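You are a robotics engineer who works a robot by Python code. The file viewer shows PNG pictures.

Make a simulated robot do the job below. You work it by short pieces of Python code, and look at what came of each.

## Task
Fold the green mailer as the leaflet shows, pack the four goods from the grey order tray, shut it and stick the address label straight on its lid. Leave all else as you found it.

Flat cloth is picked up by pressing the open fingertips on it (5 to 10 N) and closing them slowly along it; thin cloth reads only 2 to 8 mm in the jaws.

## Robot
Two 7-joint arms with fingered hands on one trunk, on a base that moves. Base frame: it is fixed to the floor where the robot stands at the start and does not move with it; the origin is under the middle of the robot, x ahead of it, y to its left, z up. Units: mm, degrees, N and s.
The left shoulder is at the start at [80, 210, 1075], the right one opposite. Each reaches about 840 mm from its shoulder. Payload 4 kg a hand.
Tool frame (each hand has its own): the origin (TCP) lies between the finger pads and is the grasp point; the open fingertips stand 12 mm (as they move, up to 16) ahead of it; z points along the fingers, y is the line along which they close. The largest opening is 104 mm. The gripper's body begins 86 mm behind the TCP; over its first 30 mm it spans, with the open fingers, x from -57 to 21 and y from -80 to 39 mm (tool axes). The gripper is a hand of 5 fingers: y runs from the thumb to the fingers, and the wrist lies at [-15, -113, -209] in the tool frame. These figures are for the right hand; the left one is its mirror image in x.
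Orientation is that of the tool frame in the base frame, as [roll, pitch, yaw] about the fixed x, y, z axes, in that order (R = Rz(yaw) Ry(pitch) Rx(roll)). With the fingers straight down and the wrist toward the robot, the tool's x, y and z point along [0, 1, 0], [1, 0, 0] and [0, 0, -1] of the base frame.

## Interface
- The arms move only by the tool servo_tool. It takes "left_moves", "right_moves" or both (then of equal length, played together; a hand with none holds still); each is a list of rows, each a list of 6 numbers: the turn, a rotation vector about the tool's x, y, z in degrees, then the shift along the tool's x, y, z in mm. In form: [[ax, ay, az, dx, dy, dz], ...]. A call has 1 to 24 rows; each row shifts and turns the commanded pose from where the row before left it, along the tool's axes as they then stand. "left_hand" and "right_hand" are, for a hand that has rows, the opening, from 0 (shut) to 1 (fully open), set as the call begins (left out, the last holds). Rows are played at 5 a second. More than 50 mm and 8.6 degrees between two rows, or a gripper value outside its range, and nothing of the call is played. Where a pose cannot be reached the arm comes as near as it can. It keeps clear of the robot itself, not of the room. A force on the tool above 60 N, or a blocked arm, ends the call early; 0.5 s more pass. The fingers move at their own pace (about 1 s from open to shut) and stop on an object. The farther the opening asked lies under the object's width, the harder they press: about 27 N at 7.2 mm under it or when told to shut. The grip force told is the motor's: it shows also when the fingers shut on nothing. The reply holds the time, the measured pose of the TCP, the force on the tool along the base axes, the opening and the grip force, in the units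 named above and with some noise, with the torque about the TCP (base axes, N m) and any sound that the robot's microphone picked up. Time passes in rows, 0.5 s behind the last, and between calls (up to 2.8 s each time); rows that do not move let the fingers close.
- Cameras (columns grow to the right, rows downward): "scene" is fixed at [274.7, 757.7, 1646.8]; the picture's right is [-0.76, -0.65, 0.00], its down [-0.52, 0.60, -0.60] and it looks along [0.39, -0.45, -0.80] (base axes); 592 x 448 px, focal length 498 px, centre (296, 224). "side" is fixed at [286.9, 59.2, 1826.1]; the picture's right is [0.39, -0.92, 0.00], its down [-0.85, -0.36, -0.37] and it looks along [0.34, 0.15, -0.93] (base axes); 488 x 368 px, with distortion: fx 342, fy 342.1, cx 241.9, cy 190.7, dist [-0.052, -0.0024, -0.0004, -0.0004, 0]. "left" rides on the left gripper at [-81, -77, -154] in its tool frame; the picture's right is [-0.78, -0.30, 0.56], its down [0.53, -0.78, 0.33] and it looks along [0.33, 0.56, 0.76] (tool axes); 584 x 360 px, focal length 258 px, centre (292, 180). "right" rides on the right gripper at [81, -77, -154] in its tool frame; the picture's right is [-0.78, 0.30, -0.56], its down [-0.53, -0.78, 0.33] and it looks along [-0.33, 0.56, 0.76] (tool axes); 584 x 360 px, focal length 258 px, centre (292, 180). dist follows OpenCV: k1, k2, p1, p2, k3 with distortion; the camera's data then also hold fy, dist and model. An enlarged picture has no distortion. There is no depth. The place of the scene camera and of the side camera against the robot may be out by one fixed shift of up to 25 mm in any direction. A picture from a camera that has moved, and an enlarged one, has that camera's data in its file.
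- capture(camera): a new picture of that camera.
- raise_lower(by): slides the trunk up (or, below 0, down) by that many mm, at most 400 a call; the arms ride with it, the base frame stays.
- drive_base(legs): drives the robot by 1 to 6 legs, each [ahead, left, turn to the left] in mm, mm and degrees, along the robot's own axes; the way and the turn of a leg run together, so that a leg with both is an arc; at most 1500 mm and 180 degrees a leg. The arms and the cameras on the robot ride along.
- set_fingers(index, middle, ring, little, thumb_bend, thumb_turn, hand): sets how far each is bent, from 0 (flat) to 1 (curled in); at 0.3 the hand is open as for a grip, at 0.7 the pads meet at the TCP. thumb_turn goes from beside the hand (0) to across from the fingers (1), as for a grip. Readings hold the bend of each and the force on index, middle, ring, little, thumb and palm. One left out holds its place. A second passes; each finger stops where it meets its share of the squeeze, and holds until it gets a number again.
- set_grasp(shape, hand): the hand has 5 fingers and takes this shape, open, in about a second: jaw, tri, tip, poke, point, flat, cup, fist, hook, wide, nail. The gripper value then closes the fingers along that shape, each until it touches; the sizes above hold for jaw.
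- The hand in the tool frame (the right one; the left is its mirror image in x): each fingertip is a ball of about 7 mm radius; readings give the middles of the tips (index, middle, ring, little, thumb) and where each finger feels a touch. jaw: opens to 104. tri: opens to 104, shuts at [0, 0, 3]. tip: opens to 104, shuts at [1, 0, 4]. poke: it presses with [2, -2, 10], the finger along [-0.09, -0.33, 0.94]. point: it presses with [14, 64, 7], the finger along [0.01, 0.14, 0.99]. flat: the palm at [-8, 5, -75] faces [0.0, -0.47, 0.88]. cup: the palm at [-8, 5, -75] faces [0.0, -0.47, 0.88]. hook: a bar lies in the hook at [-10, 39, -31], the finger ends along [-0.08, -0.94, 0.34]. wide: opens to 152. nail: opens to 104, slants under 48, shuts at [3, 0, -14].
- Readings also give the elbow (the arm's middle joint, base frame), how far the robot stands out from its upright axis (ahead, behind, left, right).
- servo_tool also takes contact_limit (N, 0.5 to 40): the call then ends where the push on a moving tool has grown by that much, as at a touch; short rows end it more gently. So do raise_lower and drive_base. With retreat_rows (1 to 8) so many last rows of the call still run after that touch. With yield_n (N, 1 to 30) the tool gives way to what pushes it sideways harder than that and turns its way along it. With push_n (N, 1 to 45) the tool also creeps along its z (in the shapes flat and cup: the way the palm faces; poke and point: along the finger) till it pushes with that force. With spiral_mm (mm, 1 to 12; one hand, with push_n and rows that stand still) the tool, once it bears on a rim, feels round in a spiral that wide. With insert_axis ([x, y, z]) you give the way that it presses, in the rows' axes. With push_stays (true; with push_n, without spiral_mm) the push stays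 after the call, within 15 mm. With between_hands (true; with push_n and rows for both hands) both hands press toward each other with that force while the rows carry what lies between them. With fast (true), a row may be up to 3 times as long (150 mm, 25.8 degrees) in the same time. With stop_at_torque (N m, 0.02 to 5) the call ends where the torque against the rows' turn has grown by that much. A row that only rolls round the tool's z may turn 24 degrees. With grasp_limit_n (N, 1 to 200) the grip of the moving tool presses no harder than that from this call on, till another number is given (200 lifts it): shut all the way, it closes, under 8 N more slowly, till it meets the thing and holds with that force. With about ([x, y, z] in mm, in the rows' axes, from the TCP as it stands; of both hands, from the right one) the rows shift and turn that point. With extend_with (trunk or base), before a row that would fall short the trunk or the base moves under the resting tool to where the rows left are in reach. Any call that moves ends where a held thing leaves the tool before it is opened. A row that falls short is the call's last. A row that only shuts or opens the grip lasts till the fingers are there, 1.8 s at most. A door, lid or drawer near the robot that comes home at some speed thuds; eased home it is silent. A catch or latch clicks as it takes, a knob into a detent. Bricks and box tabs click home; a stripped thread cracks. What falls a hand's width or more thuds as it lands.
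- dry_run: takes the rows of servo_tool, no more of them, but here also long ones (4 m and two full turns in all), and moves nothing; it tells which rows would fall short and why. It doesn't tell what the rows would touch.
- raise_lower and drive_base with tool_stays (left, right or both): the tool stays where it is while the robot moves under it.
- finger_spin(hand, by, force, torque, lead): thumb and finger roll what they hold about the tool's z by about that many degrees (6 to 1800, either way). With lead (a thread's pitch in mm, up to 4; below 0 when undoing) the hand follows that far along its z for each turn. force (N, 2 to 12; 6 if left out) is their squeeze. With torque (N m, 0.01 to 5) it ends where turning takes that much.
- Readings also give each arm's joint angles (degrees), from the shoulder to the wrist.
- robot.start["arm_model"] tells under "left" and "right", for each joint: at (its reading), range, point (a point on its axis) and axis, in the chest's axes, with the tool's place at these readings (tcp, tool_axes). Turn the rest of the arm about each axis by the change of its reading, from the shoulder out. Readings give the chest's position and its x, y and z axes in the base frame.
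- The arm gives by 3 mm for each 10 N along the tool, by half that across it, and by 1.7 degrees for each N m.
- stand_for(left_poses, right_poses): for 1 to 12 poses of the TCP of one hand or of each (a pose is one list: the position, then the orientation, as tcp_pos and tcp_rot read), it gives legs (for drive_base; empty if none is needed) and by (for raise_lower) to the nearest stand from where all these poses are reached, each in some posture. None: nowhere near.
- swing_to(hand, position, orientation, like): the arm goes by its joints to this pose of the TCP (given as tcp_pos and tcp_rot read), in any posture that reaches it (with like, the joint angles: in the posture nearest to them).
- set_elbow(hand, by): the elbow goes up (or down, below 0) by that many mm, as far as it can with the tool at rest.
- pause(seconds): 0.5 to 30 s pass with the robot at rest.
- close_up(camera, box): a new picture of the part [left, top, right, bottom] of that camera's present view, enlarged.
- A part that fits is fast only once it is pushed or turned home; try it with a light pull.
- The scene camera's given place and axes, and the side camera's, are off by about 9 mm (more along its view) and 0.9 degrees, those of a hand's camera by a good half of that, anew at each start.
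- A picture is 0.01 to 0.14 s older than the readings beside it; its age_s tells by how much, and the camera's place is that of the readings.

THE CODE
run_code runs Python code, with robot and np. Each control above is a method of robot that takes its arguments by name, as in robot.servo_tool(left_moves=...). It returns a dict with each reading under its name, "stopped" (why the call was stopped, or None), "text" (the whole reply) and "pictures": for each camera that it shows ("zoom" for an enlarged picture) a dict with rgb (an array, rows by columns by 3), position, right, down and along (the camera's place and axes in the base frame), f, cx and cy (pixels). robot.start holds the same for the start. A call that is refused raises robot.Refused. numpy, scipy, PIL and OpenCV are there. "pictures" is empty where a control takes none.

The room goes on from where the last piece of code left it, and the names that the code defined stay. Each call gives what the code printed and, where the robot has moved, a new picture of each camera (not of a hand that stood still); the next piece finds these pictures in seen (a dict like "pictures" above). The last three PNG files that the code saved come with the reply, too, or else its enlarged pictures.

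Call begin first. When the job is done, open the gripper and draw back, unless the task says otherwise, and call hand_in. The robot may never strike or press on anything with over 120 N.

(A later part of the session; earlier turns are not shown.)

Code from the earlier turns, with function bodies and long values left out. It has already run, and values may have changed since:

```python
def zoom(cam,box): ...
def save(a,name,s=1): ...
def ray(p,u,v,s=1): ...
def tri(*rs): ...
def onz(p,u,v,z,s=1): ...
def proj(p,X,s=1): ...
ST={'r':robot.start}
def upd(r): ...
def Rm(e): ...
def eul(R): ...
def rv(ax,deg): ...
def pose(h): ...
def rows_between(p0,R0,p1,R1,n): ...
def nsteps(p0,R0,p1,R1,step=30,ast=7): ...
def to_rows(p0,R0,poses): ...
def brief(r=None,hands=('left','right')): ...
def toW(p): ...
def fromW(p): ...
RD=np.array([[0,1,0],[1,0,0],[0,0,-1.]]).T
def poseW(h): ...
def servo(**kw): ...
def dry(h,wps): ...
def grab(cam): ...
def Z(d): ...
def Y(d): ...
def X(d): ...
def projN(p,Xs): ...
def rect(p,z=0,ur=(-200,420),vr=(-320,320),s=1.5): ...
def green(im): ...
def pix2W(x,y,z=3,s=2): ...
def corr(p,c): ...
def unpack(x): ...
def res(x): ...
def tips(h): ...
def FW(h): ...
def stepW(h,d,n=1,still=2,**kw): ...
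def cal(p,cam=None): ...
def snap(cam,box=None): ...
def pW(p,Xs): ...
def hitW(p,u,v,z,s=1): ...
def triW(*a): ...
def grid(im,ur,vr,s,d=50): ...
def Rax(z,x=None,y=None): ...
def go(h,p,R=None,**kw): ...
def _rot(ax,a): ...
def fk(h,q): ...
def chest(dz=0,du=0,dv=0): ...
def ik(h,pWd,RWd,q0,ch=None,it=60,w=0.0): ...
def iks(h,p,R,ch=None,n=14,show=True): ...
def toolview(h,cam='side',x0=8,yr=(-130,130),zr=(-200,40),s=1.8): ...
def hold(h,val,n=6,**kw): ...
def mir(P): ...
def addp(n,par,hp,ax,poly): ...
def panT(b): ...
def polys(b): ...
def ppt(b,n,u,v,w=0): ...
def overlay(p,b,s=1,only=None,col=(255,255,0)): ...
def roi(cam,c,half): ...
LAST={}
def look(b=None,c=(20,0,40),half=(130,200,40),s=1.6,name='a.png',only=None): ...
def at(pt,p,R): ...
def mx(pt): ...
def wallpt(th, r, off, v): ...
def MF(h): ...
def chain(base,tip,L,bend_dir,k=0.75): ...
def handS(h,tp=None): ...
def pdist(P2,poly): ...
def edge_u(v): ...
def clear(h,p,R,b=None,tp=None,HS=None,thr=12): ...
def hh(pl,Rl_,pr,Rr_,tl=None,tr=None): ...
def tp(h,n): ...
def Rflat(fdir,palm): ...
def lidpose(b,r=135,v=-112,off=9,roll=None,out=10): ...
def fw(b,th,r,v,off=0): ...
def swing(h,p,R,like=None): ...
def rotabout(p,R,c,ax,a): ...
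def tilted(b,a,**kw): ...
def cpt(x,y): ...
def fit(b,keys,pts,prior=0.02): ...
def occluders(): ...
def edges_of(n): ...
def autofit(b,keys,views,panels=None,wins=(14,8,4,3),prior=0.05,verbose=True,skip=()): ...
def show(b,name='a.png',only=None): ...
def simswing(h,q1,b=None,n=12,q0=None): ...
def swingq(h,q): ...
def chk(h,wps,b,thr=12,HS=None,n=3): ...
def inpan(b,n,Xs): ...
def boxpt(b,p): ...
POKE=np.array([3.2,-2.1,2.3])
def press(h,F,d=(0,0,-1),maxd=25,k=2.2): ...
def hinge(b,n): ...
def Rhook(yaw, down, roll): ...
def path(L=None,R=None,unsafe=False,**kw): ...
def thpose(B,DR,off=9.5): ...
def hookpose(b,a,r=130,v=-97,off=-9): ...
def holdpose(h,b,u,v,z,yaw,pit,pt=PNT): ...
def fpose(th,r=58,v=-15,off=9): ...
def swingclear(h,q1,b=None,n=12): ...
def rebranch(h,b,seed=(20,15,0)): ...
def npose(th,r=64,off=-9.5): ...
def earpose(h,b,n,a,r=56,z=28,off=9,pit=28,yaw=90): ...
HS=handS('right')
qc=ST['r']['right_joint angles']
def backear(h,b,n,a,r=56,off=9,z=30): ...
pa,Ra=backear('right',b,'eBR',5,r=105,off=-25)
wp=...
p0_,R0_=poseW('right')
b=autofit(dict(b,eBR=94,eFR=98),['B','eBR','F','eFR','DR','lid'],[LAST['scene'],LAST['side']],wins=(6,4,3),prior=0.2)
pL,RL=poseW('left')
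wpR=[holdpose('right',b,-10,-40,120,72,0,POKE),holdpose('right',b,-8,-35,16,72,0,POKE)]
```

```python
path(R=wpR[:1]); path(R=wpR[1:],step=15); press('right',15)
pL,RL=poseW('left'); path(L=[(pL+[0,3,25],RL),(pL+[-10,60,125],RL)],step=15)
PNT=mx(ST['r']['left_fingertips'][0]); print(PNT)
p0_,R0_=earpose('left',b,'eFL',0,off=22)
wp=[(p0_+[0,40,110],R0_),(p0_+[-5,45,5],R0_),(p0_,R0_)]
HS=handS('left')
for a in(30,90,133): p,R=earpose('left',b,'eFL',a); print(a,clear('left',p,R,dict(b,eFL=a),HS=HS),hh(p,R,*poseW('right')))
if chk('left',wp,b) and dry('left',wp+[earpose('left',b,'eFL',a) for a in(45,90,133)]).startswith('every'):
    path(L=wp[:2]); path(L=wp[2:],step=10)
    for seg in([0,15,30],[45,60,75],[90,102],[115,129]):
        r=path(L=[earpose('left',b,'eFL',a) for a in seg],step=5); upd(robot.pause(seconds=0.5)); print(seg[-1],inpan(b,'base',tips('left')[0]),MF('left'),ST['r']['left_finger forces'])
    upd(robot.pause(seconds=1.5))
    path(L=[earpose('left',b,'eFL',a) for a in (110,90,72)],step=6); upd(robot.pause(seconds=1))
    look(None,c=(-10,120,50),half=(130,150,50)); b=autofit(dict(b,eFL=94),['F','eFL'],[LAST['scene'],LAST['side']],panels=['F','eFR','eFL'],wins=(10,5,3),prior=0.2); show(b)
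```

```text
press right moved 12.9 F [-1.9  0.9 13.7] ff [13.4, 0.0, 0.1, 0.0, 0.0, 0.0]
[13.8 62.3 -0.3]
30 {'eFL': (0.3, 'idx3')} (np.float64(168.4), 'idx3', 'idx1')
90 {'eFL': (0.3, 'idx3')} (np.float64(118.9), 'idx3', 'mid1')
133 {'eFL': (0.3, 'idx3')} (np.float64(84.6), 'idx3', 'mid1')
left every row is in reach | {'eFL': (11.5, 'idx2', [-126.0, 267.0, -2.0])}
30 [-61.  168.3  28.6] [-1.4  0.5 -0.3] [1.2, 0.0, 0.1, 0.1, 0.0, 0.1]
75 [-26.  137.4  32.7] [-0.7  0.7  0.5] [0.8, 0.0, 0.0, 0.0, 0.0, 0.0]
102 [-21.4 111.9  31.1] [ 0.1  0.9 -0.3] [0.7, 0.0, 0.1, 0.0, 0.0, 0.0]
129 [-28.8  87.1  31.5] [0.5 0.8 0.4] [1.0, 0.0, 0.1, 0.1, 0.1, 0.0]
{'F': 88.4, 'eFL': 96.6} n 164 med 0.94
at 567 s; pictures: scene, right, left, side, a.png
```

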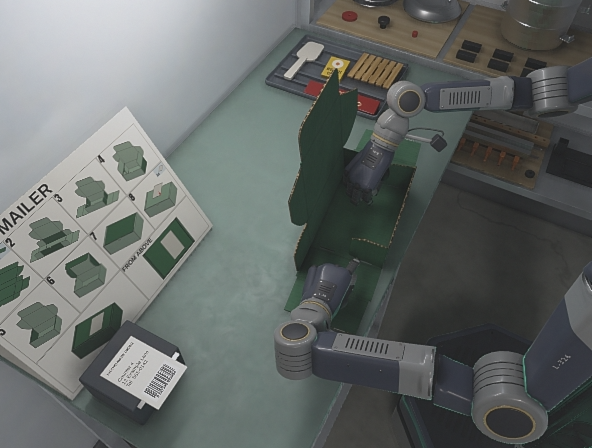

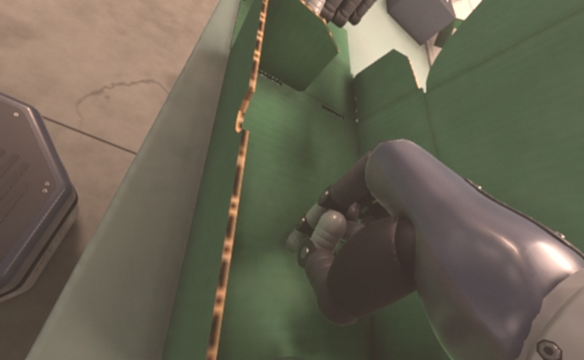

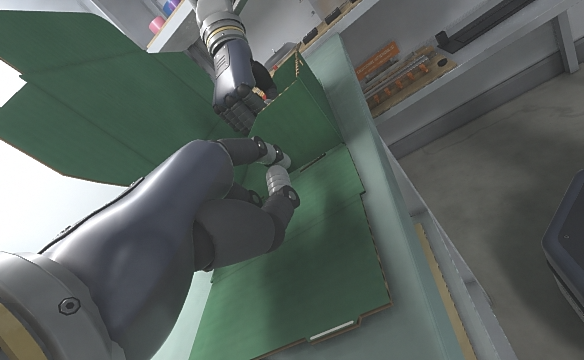

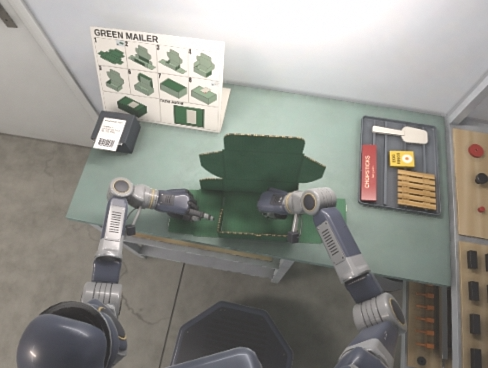

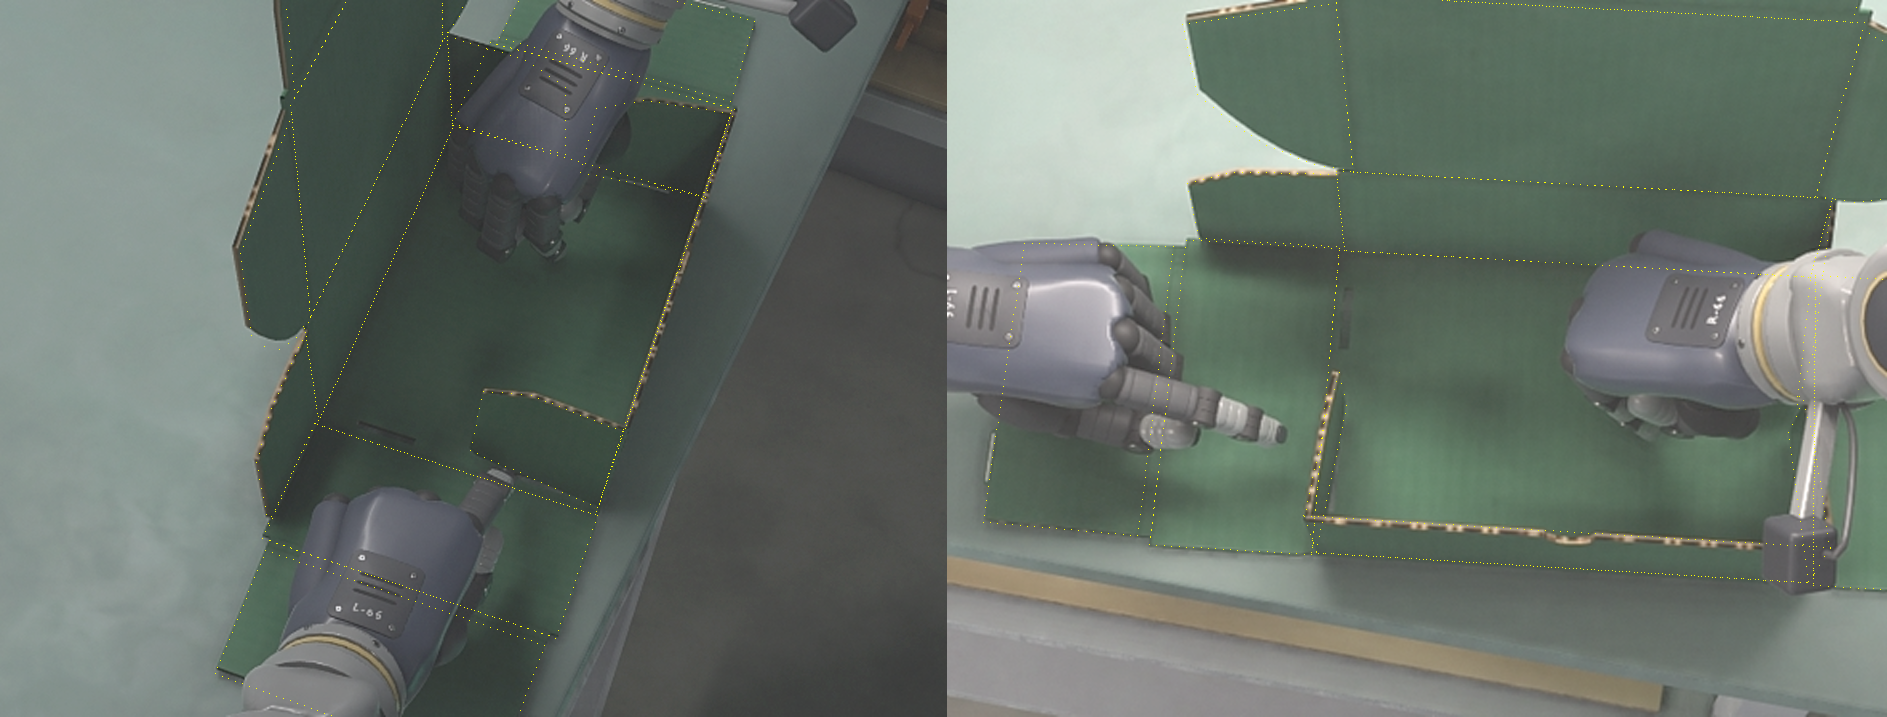

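```python
p0_,R0_=poseW('left')
pa,Ra=backear('left',b,'eBL',0,r=105,off=-25)
wp=[(p0_+[0,55,15],R0_),(pa+[0,5,10],Ra),backear('left',b,'eBL',0,r=100,off=24),backear('left',b,'eBL',0,r=58,off=24)]
HS=handS('left')
for a in(0,30,90,135): p,R=backear('left',b,'eBL',a); print(a,clear('left',p,R,dict(b,eBL=a),HS=HS),hh(p,R,*poseW('right')))
if chk('left',wp,b) and dry('left',wp+[backear('left',b,'eBL',a) for a in(45,90,135)]).startswith('every'):
    path(L=wp[:2]); path(L=wp[2:],step=12)
    for seg in([0,15,30],[45,60,75],[90,102],[115,133]):
        r=path(L=[backear('left',b,'eBL',a) for a in seg],step=5); upd(robot.pause(seconds=0.5)); print(seg[-1],inpan(b,'base',tips('left')[0]),MF('left'),ST['r']['left_finger forces'])
    upd(robot.pause(seconds=1.5))
    path(L=[backear('left',b,'eBL',a) for a in (110,90,72)],step=6); upd(robot.pause(seconds=1))
    look(None,c=(10,120,50),half=(130,150,50)); b=autofit(dict(b,eBL=94),['B','eBL','lid'],[LAST['scene'],LAST['side']],panels=['B','eBL','lid','T','DL'],wins=(10,5,3),prior=0.2); show(b)
```

```text
0 {'eBL': (-10.0, 'idx2')} (np.float64(172.5), 'idx2', 'mid1')
30 {'eBL': (-2.7, 'idx2')} (np.float64(160.0), 'idx3', 'mid1')
90 {'eBL': (-0.2, 'idx3')} (np.float64(110.6), 'idx3', 'mid1')
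135 {'eBL': (-0.3, 'idx3')} (np.float64(70.4), 'idx3', 'mid1')
left every row is in reach | {'eBL': (4.7, 'idx1', [41.0, 299.0, 17.0])}
30 [ 62.1 168.6  31.3] [ 0.8  1.1 -0.5] [0.9, 0.2, 0.0, 0.1, 0.0, 0.1]
75 [ 25.9 137.8  34.9] [0.1 0.9 0.2] [1.1, 0.0, 0.0, 0.1, 0.1, 0.0]
102 [ 24.7 111.1  39.3] [ 0.4  0.6 -0. ] [1.0, 0.1, 0.0, 0.1, 0.0, 0.0]
133 [33.8 83.1 36.1] [-0.5  1.1  0. ] [1.1, 0.0, 0.0, 0.0, 0.0, 0.0]
{'B': 84.5, 'eBL': 101.1, 'lid': -1.7} n 139 med 0.64
at 586 s; pictures: scene, left, side, a.png
```

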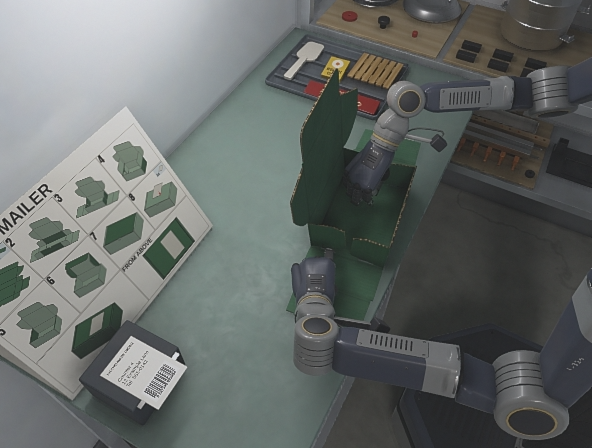

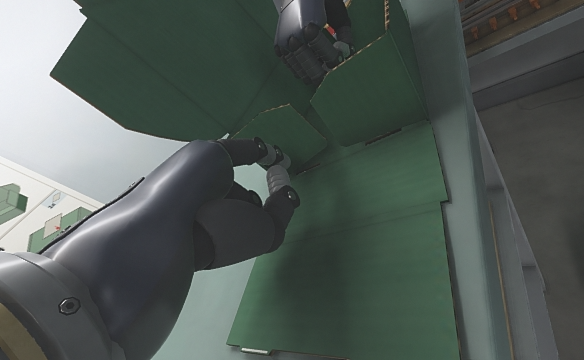

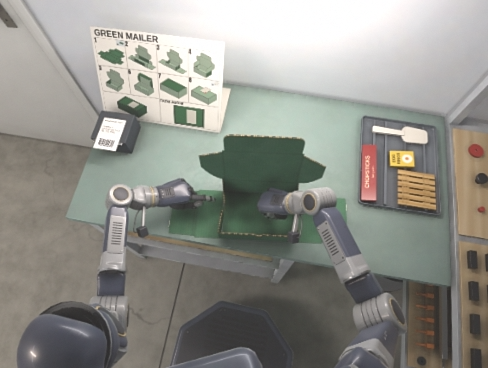

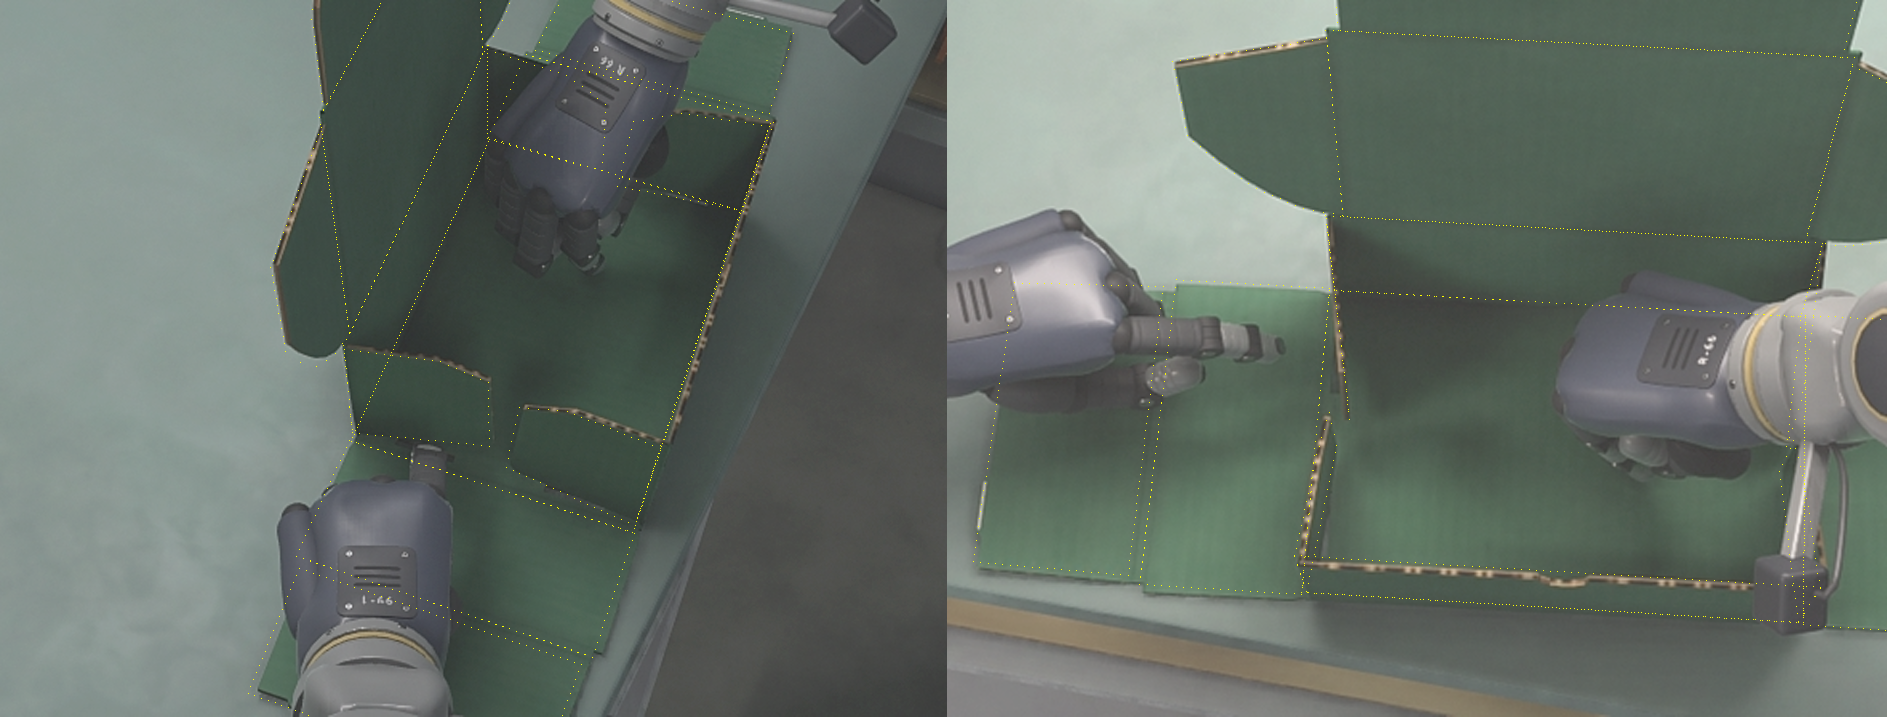

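```python
p0_,R0_=poseW('left'); path(L=[(p0_+[-10,50,15],R0_),(p0_+[-60,90,130],Z(-45)@Y(-10)@RD)],step=20)
pR,RR=poseW('right'); path(R=[(pR+[0,0,30],RR),(pR+[-25,-10,125],RR)],step=15)
upd(robot.set_grasp(shape='jaw',hand='right')); 
Rg=Z(b['yaw'])@RD; pg=fw(b,b['F'],58,-35)
path(R=[(pg+[-10,0,75],Rg)],rh=0.35)
look(None,c=(0,55,50),half=(130,230,50)); b=autofit(b,['u','v','yaw','F','B','lid'],[LAST['scene'],LAST['side']],wins=(6,4,3),prior=0.2)
Rg=Z(b['yaw'])@RD; pg=fw(b,b['F'],58,-35)
bt=dict(b,u=-65,v=54,yaw=1.4)
if chk('right',[(pg+[0,0,45],Rg),(pg,Rg),(fw(bt,b['F'],58,-35),Z(1.4)@RD)],b):
    path(R=[(pg+[0,0,45],Rg),(pg,Rg)],step=12); r=hold('right',0,7,grasp_limit_n=15); brief(r,['right'])
    pg2,Rg2=poseW('right')
    r=path(R=[(fw(bt,b['F'],58,-35)*[1,1,0]+[0,0,pg2[2]+1],Z(0.8)@RD)],step=5,ast=1); brief(r,['right'])
    look(None,c=(-40,55,50),half=(130,260,50)); b=autofit(bt,['u','v','yaw','F','B','lid'],[LAST['scene'],LAST['side']],wins=(12,6,3),prior=0.2); show(b)
```

```text
{'u': -7.4, 'v': 54.8, 'yaw': 9.0, 'F': 88.2, 'B': 83.2, 'lid': -0.5} n 572 med 0.85
right every row is in reach | {'F': (-8.6, 'mid2', [-122.0, 14.0, 59.0])}
R W [-80.5   7.5  58. ] rot [180.    0.2 109.8] F [-0.1 -0.3 -0.1] w 0.1 ff [8.9, 2.7, 1.7, 0.8, 13.9, 0.1] j [51, 14, -91, 109, -6, -78, 35]
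R W [-142.    17.7   60.8] rot [-180.     0.   101.7] F [ 0.1 -0.3 -0.4] w 0.1 ff [9.6, 2.5, 1.2, 0.1, 13.1, 0.1] j [63, 16, -118, 116, -16, -87, 55]
{'u': -62.4, 'v': 48.7, 'yaw': -3.5, 'F': 87.2, 'B': 81.8, 'lid': 0.7} n 603 med 0.79
at 603 s; pictures: scene, right, left, side, a.png
```

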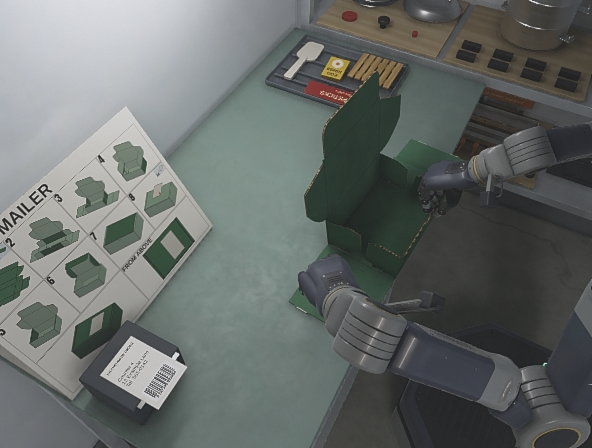

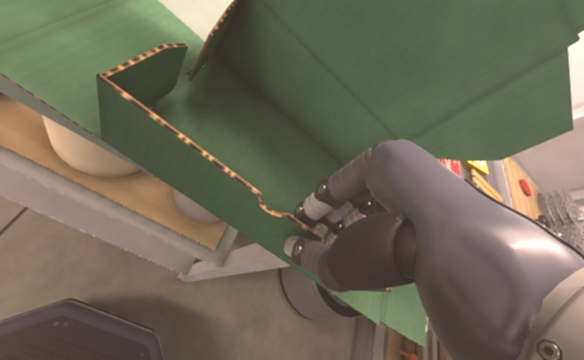

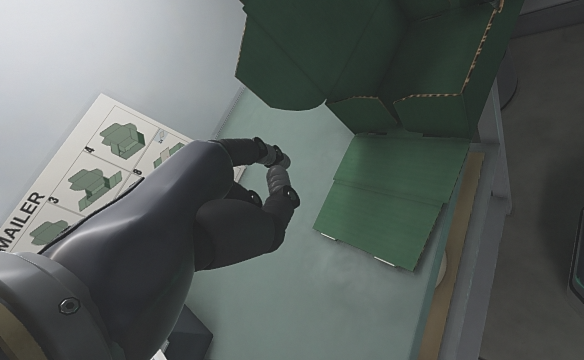

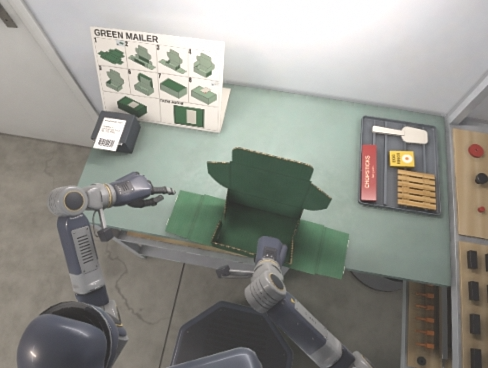

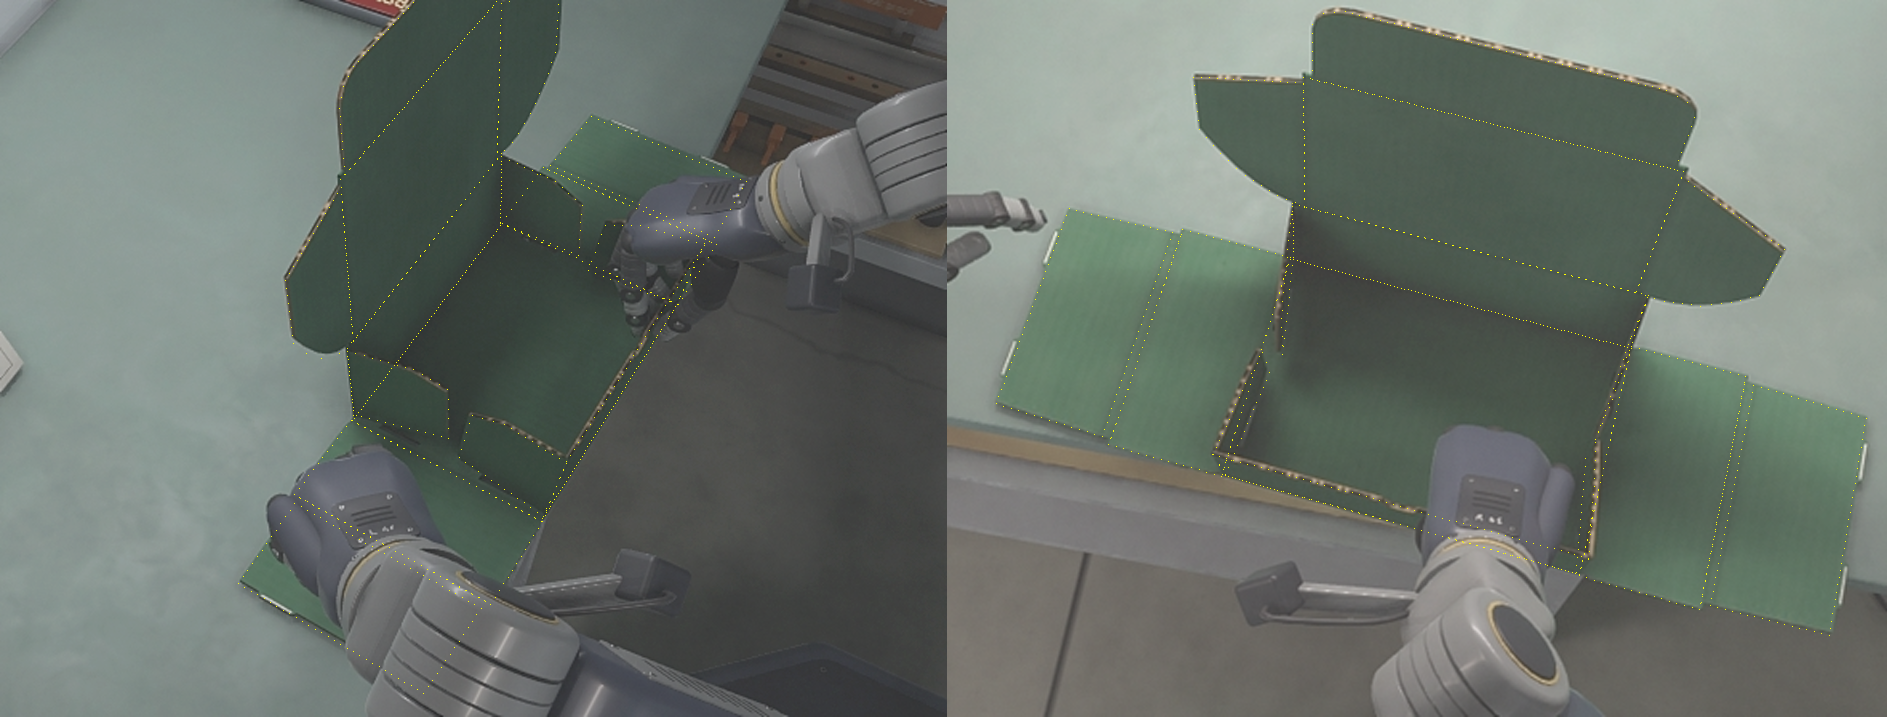

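```python
p,R=poseW('right')
r=path(R=[(p+[-2,0,0],Z(6.5)@R)],step=5,ast=1)
r=hold('right',0.35,6); p,R=poseW('right'); path(R=[(p+[0,0,55],R),(p+[20,-30,85],Z(40)@RD)],step=15)
upd(robot.set_grasp(shape='poke',hand='right'))
look(None,c=(-40,55,50),half=(130,260,50)); b=autofit(dict(b,yaw=2.5,u=-66,v=55),['u','v','yaw','F','B','lid','eFL','eBL','eFR','eBR'],[LAST['scene'],LAST['side']],wins=(12,6,3),prior=0.2); show(b)
for v in(120,194,274,-120,-194,-274): q=ppt(b,'base',-76,v); print(v,q,'overhang',round(edge_u(q[1])-q[0],1))
```

```text
{'u': -67.8, 'v': 50.8, 'yaw': -1.3, 'F': 89.6, 'B': 82.8, 'lid': 0.1, 'eFL': 95.0, 'eBL': 98.1, 'eFR': 96.5, 'eBR': 94.8} n 602 med 0.79
120 [-141.1  172.5    1.4] overhang 16.2
194 [-139.4  246.5    1.4] overhang 12.7
274 [-137.6  326.5    1.4] overhang 8.9
-120 [-146.5  -67.4    1.4] overhang 27.7
-194 [-148.2 -141.4    1.4] overhang 31.2
-274 [-150.  -221.4    1.4] overhang 35.0
at 611 s; pictures: scene, right, side, a.png
```

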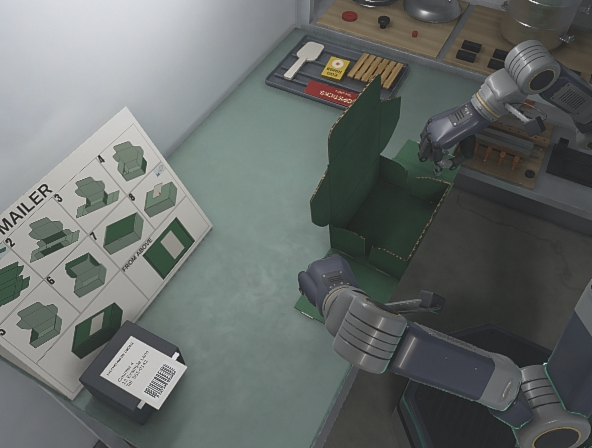

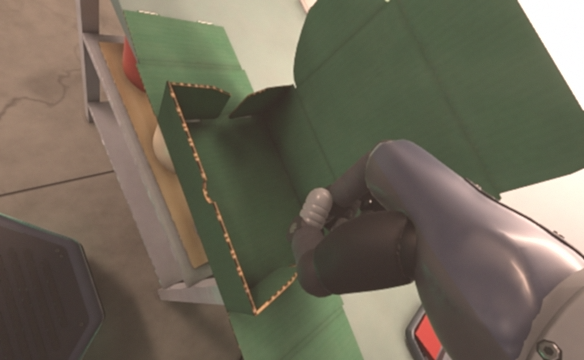

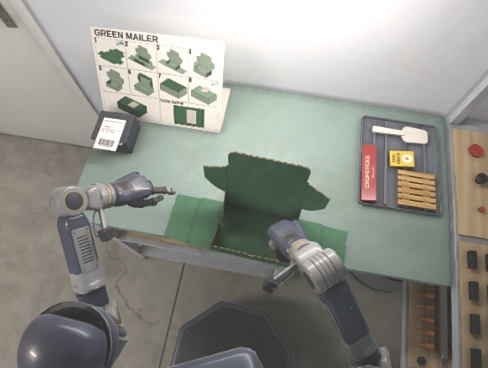

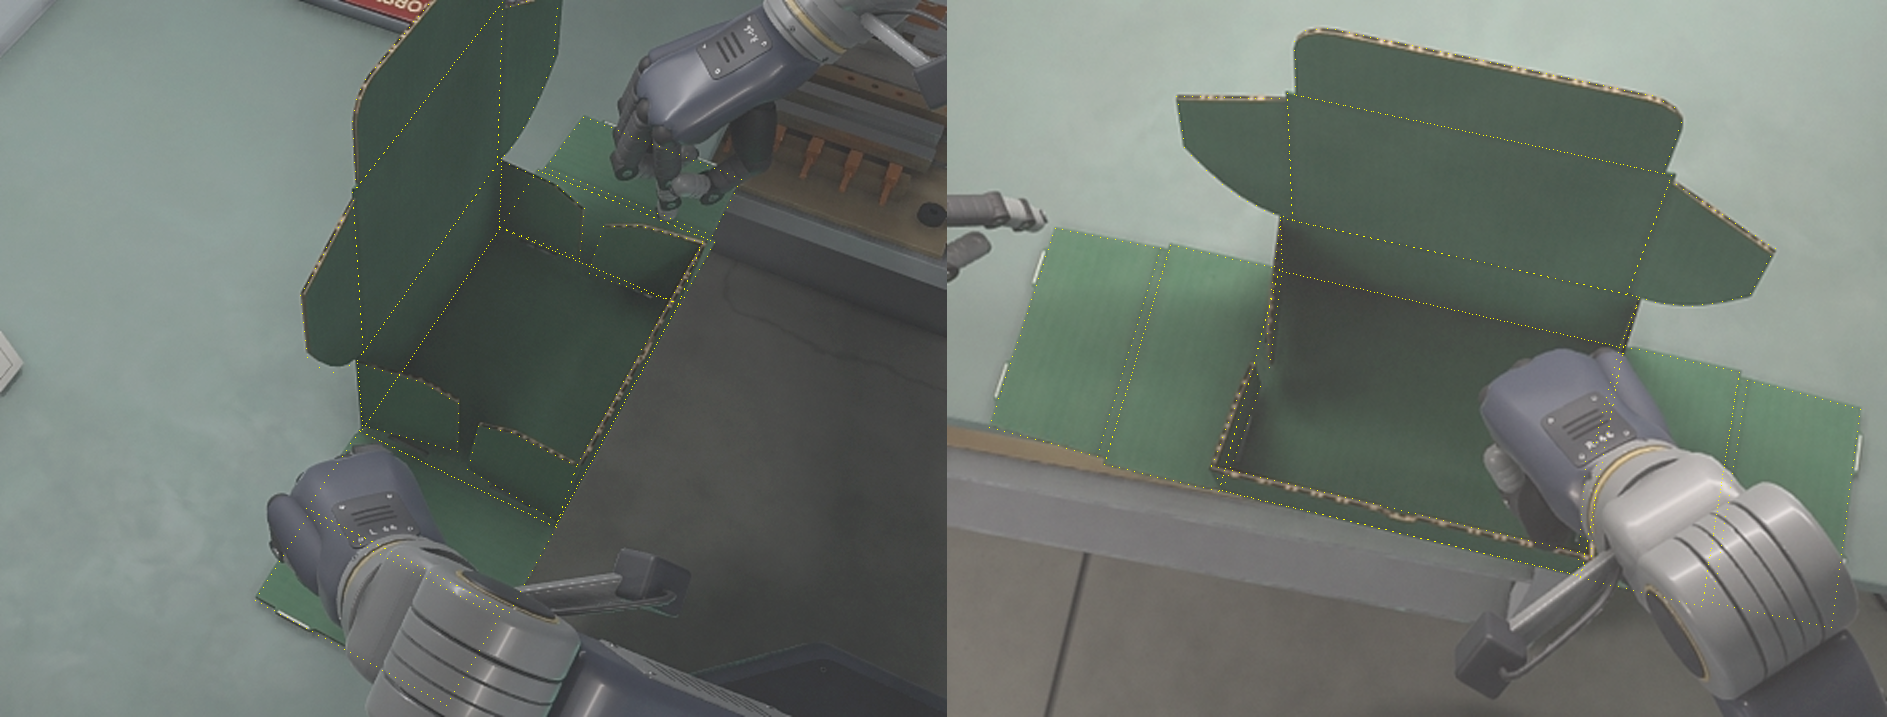

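```python
def npose(h,b,th,v,r=62,off=-9.5):
    sg=1 if h=='left' else -1
    return at(mx(PNT) if h=='left' else PNT,fw(b,th,r,v,off),Z(b['yaw']-sg*50)@RD)
path(R=[((-90,-130,170),Z(50)@RD)])
wp=[npose('left',b,90,55,r=125,off=-25),npose('left',b,90,55,off=-20),npose('left',b,90,55,off=-11)]
if chk('left',wp,b):
    path(L=wp[:1]); path(L=wp[1:],step=15); path(L=[npose('left',b,90,55,off=1.5)],step=3); path(L=[npose('left',b,90,55,off=-8)],step=5)
    look(None,c=(-40,55,50),half=(130,260,50)); b=autofit(dict(b,u=b['u']-7,yaw=b['yaw']+1.5),['u','v','yaw','F','B','lid'],[LAST['scene'],LAST['side']],wins=(12,6,3),prior=0.2); show(b)
    for v in(120,194,274,-120,-194,-274): q=ppt(b,'base',-76,v); print(v,q,'overhang',round(edge_u(q[1])-q[0],1))
```

```text
left every row is in reach | {'F': (1.8, 'idx2', [-161.0, 165.0, 63.0])}
{'u': -70.7, 'v': 50.7, 'yaw': -0.5, 'F': 85.7, 'B': 83.3, 'lid': -0.5} n 612 med 0.7
120 [-145.6  171.4    1.4] overhang 20.9
194 [-145.   245.4    1.4] overhang 18.4
274 [-144.3  325.4    1.4] overhang 15.7
-120 [-147.7  -68.6    1.4] overhang 29.0
-194 [-148.4 -142.6    1.4] overhang 31.5
-274 [-149.1 -222.6    1.4] overhang 34.2
at 621 s; pictures: scene, right, left, side, a.png
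```

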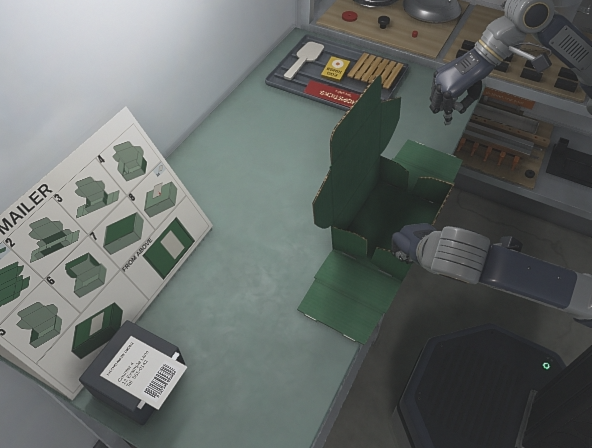

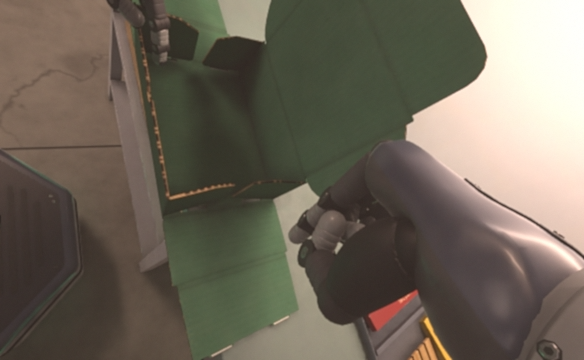

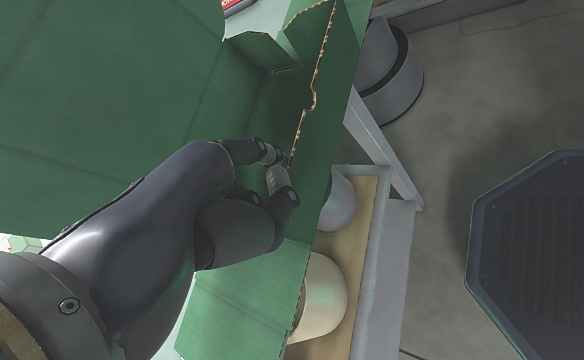

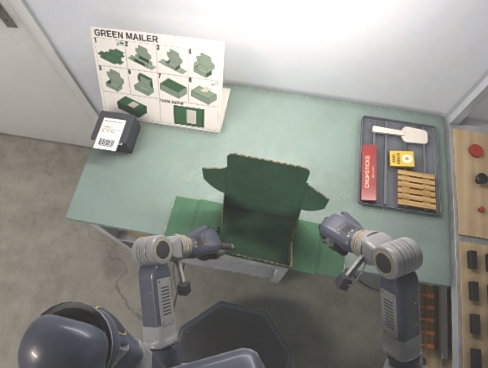

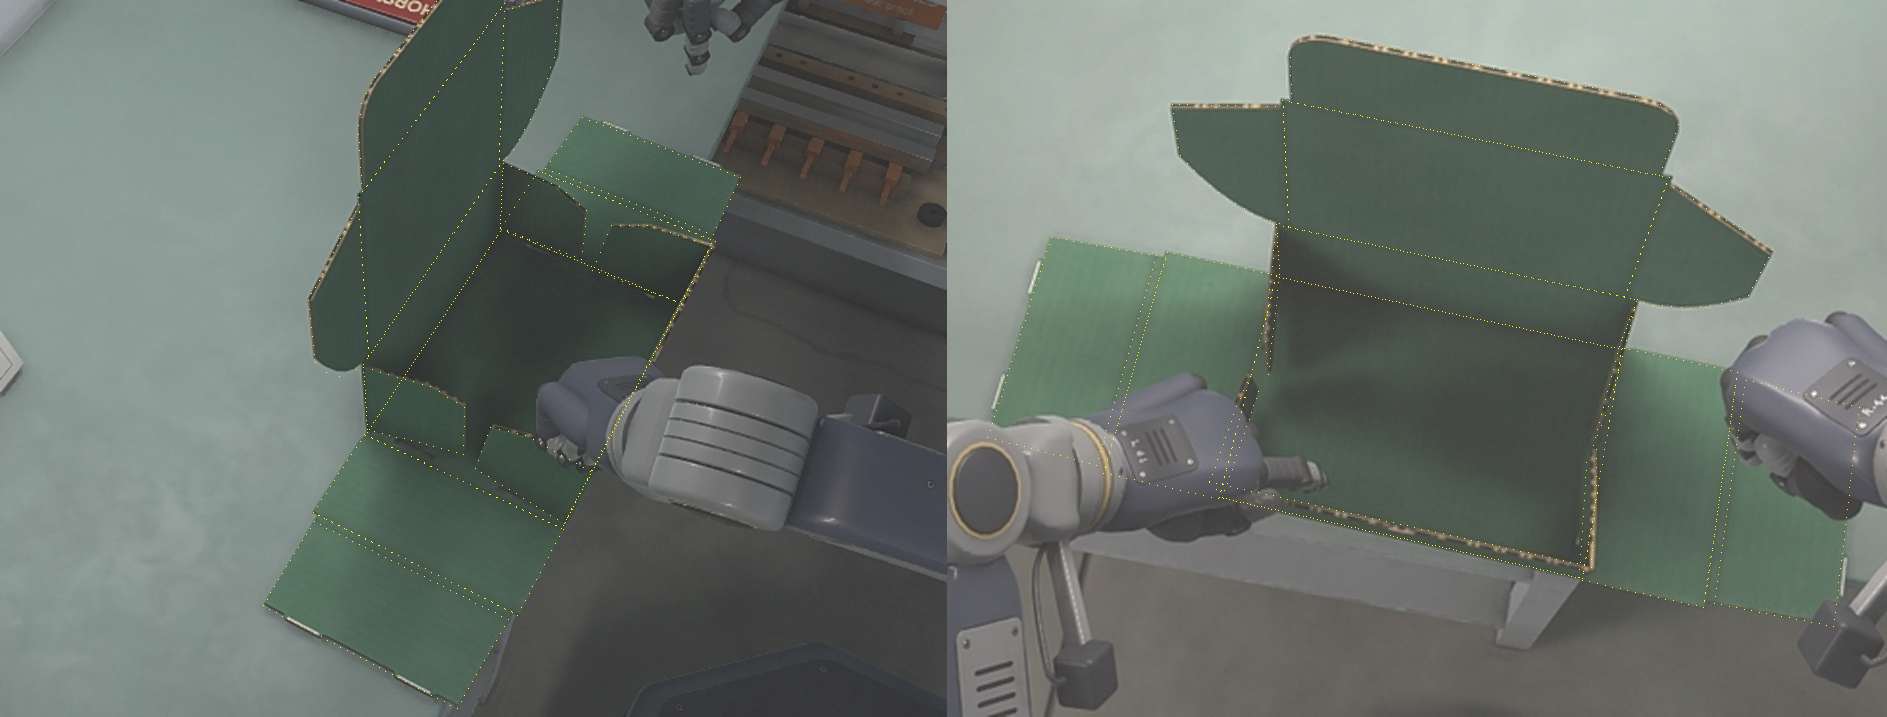

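```python
p,R=poseW('left'); path(L=[(p+[5,0,70],R),((-130,300,170),Z(-30)@Y(-10)@RD)],step=20)
wpR=[holdpose('right',b,-10,-45,125,72,0,POKE),holdpose('right',b,-5,-38,16,72,0,POKE)]
if chk('right',wpR,b): path(R=wpR[:1]); path(R=wpR[1:],step=15); press('right',16)
upd(robot.set_grasp(shape='flat',hand='left')); upd(robot.pause(seconds=0.6))
upd(robot.set_fingers(middle=1,ring=1,little=1,hand='left')); upd(robot.pause(seconds=1.5)); print(ST['r']['left_fingertips'],ST['r']['left_bend'])
IDXF=mx(ST['r']['left_fingertips'][0])
def sidepose(h,b,a,u=-66,r=62,off=9.5,yaw=15,pit=17):
    sg=1 if h=='left' else -1; n='SL' if sg>0 else 'SR'
    pt=ppt(dict(b,**{n:a}),n,u,sg*(117.5+r),-off); return at(mx(IDXF) if sg>0 else IDXF,pt,Z(b['yaw']-sg*yaw)@Y(-pit)@RD)
HS=handS('left')
for a,u,off in((0,-105,16),(0,-68,16),(20,-66,9.5),(45,-55,9.5),(88,-50,9.5)):
    p,R=sidepose('left',b,a,u,off=off); print(a,clear('left',p,R,dict(b,SL=a),HS=HS))
wp=[at(mx(IDXF),(-185,260,90),R),sidepose('left',b,0,-110,off=16),sidepose('left',b,0,-68,off=16)]
chk('left',wp+[sidepose('left',b,45,-55),sidepose('left',b,88,-50)],b)
```

```text
right every row is in reach | {'base': (4.6, 'idx3', [-72.0, 14.0, 18.0]), 'table': (7.4, 'idx3', [-72.0, 14.0, 18.0])}
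press right moved 15.9 F [-1.3  0.4 15.8] ff [16.0, 0.0, 0.0, 0.1, 0.0, 0.0]
[[-11.0, 94.3, -21.0], [10.7, 22.8, 6.3], [29.4, 18.0, 2.1], [53.4, 10.2, -14.5], [-40.3, 56.3, -46.0]] [0.01, 0.56, 0.62, 0.67, 0.35, 0.24]
0 {}
0 {'SL': (-5.9, 'idx2'), 'PL': (3.8, 'idx2'), 'IL': (9.3, 'idx2'), 'table': (3.6, 'idx3')}
20 {'SL': (-8.0, 'idx2'), 'PL': (-1.1, 'idx2'), 'IL': (4.6, 'idx2'), 'table': (9.0, 'idx3')}
45 {'SL': (-8.7, 'idx2'), 'PL': (-9.4, 'idx2'), 'IL': (-4.7, 'idx2')}
88 {'F': (7.7, 'th3'), 'eFL': (8.2, 'idx3'), 'SL': (0.8, 'idx3'), 'PL': (2.6, 'idx2'), 'IL': (4.0, 'idx2')}
left every row is in reach | {'SL': (-7.0, 'idx3', [-211.0, 260.0, -45.0]), 'PL': (3.8, 'idx2', [-215.0, 264.0, -62.0]), 'IL': (9.3, 'idx2', [-215.0, 264.0, -62.0]), 'table': (0.0, 'idx3', [-211.0, 260.0, -45.0]), 'F': (7.7, 'th3', [-198.0, 213.0, 15.0]), 'eFL': (8.2, 'idx3', [-198.0, 213.0, 15.0])}
at 638 s; pictures: scene, right, left, side
```

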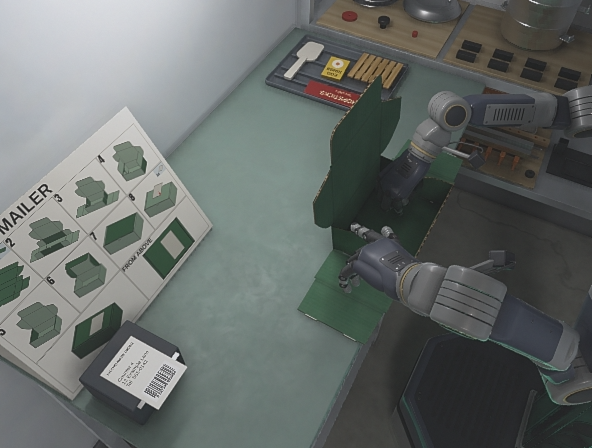

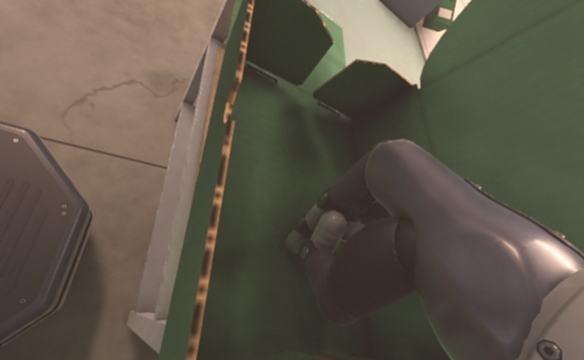

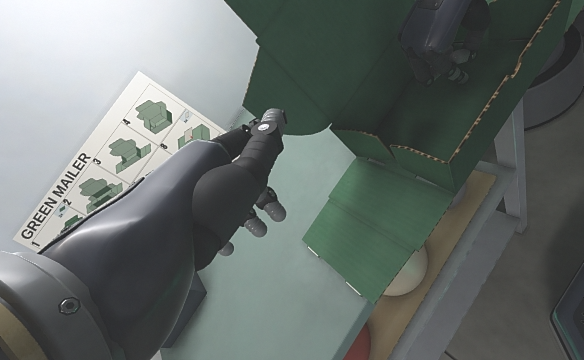

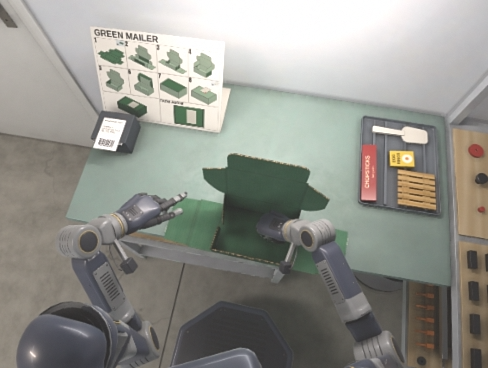

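```python
upd(robot.set_fingers(middle=1,ring=1,little=1,hand='left')); upd(robot.pause(seconds=1.0)); print(ST['r']['left_fingertips'],ST['r']['left_bend'])
def sidepose(h,b,a,u=-66,r=62,off=9.5,yaw=15,pit=25):
    sg=1 if h=='left' else -1; n='SL' if sg>0 else 'SR'
    pt=ppt(dict(b,**{n:a}),n,u,sg*(117.5+r),-off); return at(mx(IDXF) if sg>0 else IDXF,pt,Z(b['yaw']-sg*yaw)@Y(-pit)@RD)
p,R=sidepose('left',b,0)
wp=[at(mx(IDXF),(-175,260,110),R),sidepose('left',b,0,-112,off=17),sidepose('left',b,0,-68,off=17)]
if chk('left',wp,b):
    path(L=wp[:2]); path(L=wp[2:],step=6); print(inpan(b,'base',tips('left')[0]),FW('left'),ST['r']['left_finger forces'])
    for a,u in((3,-68),(12,-67),(24,-63),(38,-56)):
        path(L=[sidepose('left',b,a,u,off=11)],step=4); upd(robot.pause(seconds=0.5)); print(a,inpan(b,'base',tips('left')[0]),MF('left'),ST['r']['left_finger forces'],MF('right'))
    look(None,c=(-60,150,50),half=(120,190,50)); b1=autofit(dict(b,SL=38),['SL','IL'],[LAST['scene'],LAST['side']],panels=['SL','IL'],wins=(12,6,3),prior=0.2); show(b1)
```

```text
[[-11.0, 94.3, -21.0], [9.8, -20.3, -23.1], [22.3, -25.0, -29.3], [37.6, -19.4, -35.7], [-40.3, 56.3, -46.0]] [0.01, 0.84, 0.85, 0.85, 0.34, 0.29]
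left every row is in reach | {'SL': (-2.8, 'idx2', [-208.0, 262.0, -74.0]), 'PL': (5.1, 'idx2', [-208.0, 262.0, -74.0]), 'IL': (10.1, 'idx2', [-208.0, 262.0, -74.0]), 'table': (3.6, 'idx3', [-208.0, 262.0, -74.0])}
[-68.2 180.9 -16.5] [ 0.  -1.   0.7] [0.0, 0.0, 0.0, 0.0, 0.0, 0.0]
3 [-68.3 179.   -7.4] [-0.6  0.1 -0.8] [0.9, 0.0, 0.0, 0.1, 0.1, 0.0] [1.4 3.8 9.9]
12 [-67.5 179.7   3.4] [-1.  -0.2 -1.4] [1.8, 0.1, 0.0, 0.0, 0.0, 0.0] [2.1 3.  9.1]
24 [-62.9 177.3  11.5] [-0.7  0.6 -2.1] [2.0, 0.0, 0.0, 0.0, 0.1, 0.0] [1.2 0.8 8.1]
38 [-57.3 174.1  27.7] [-0.5  0.2 -2.5] [2.1, 0.0, 0.0, 0.0, 0.0, 0.0] [ 1.  -0.6  9.3]
{'SL': 48.9, 'IL': -25.6} n 60 med 1.35
at 652 s; pictures: scene, left, side, a.png
```

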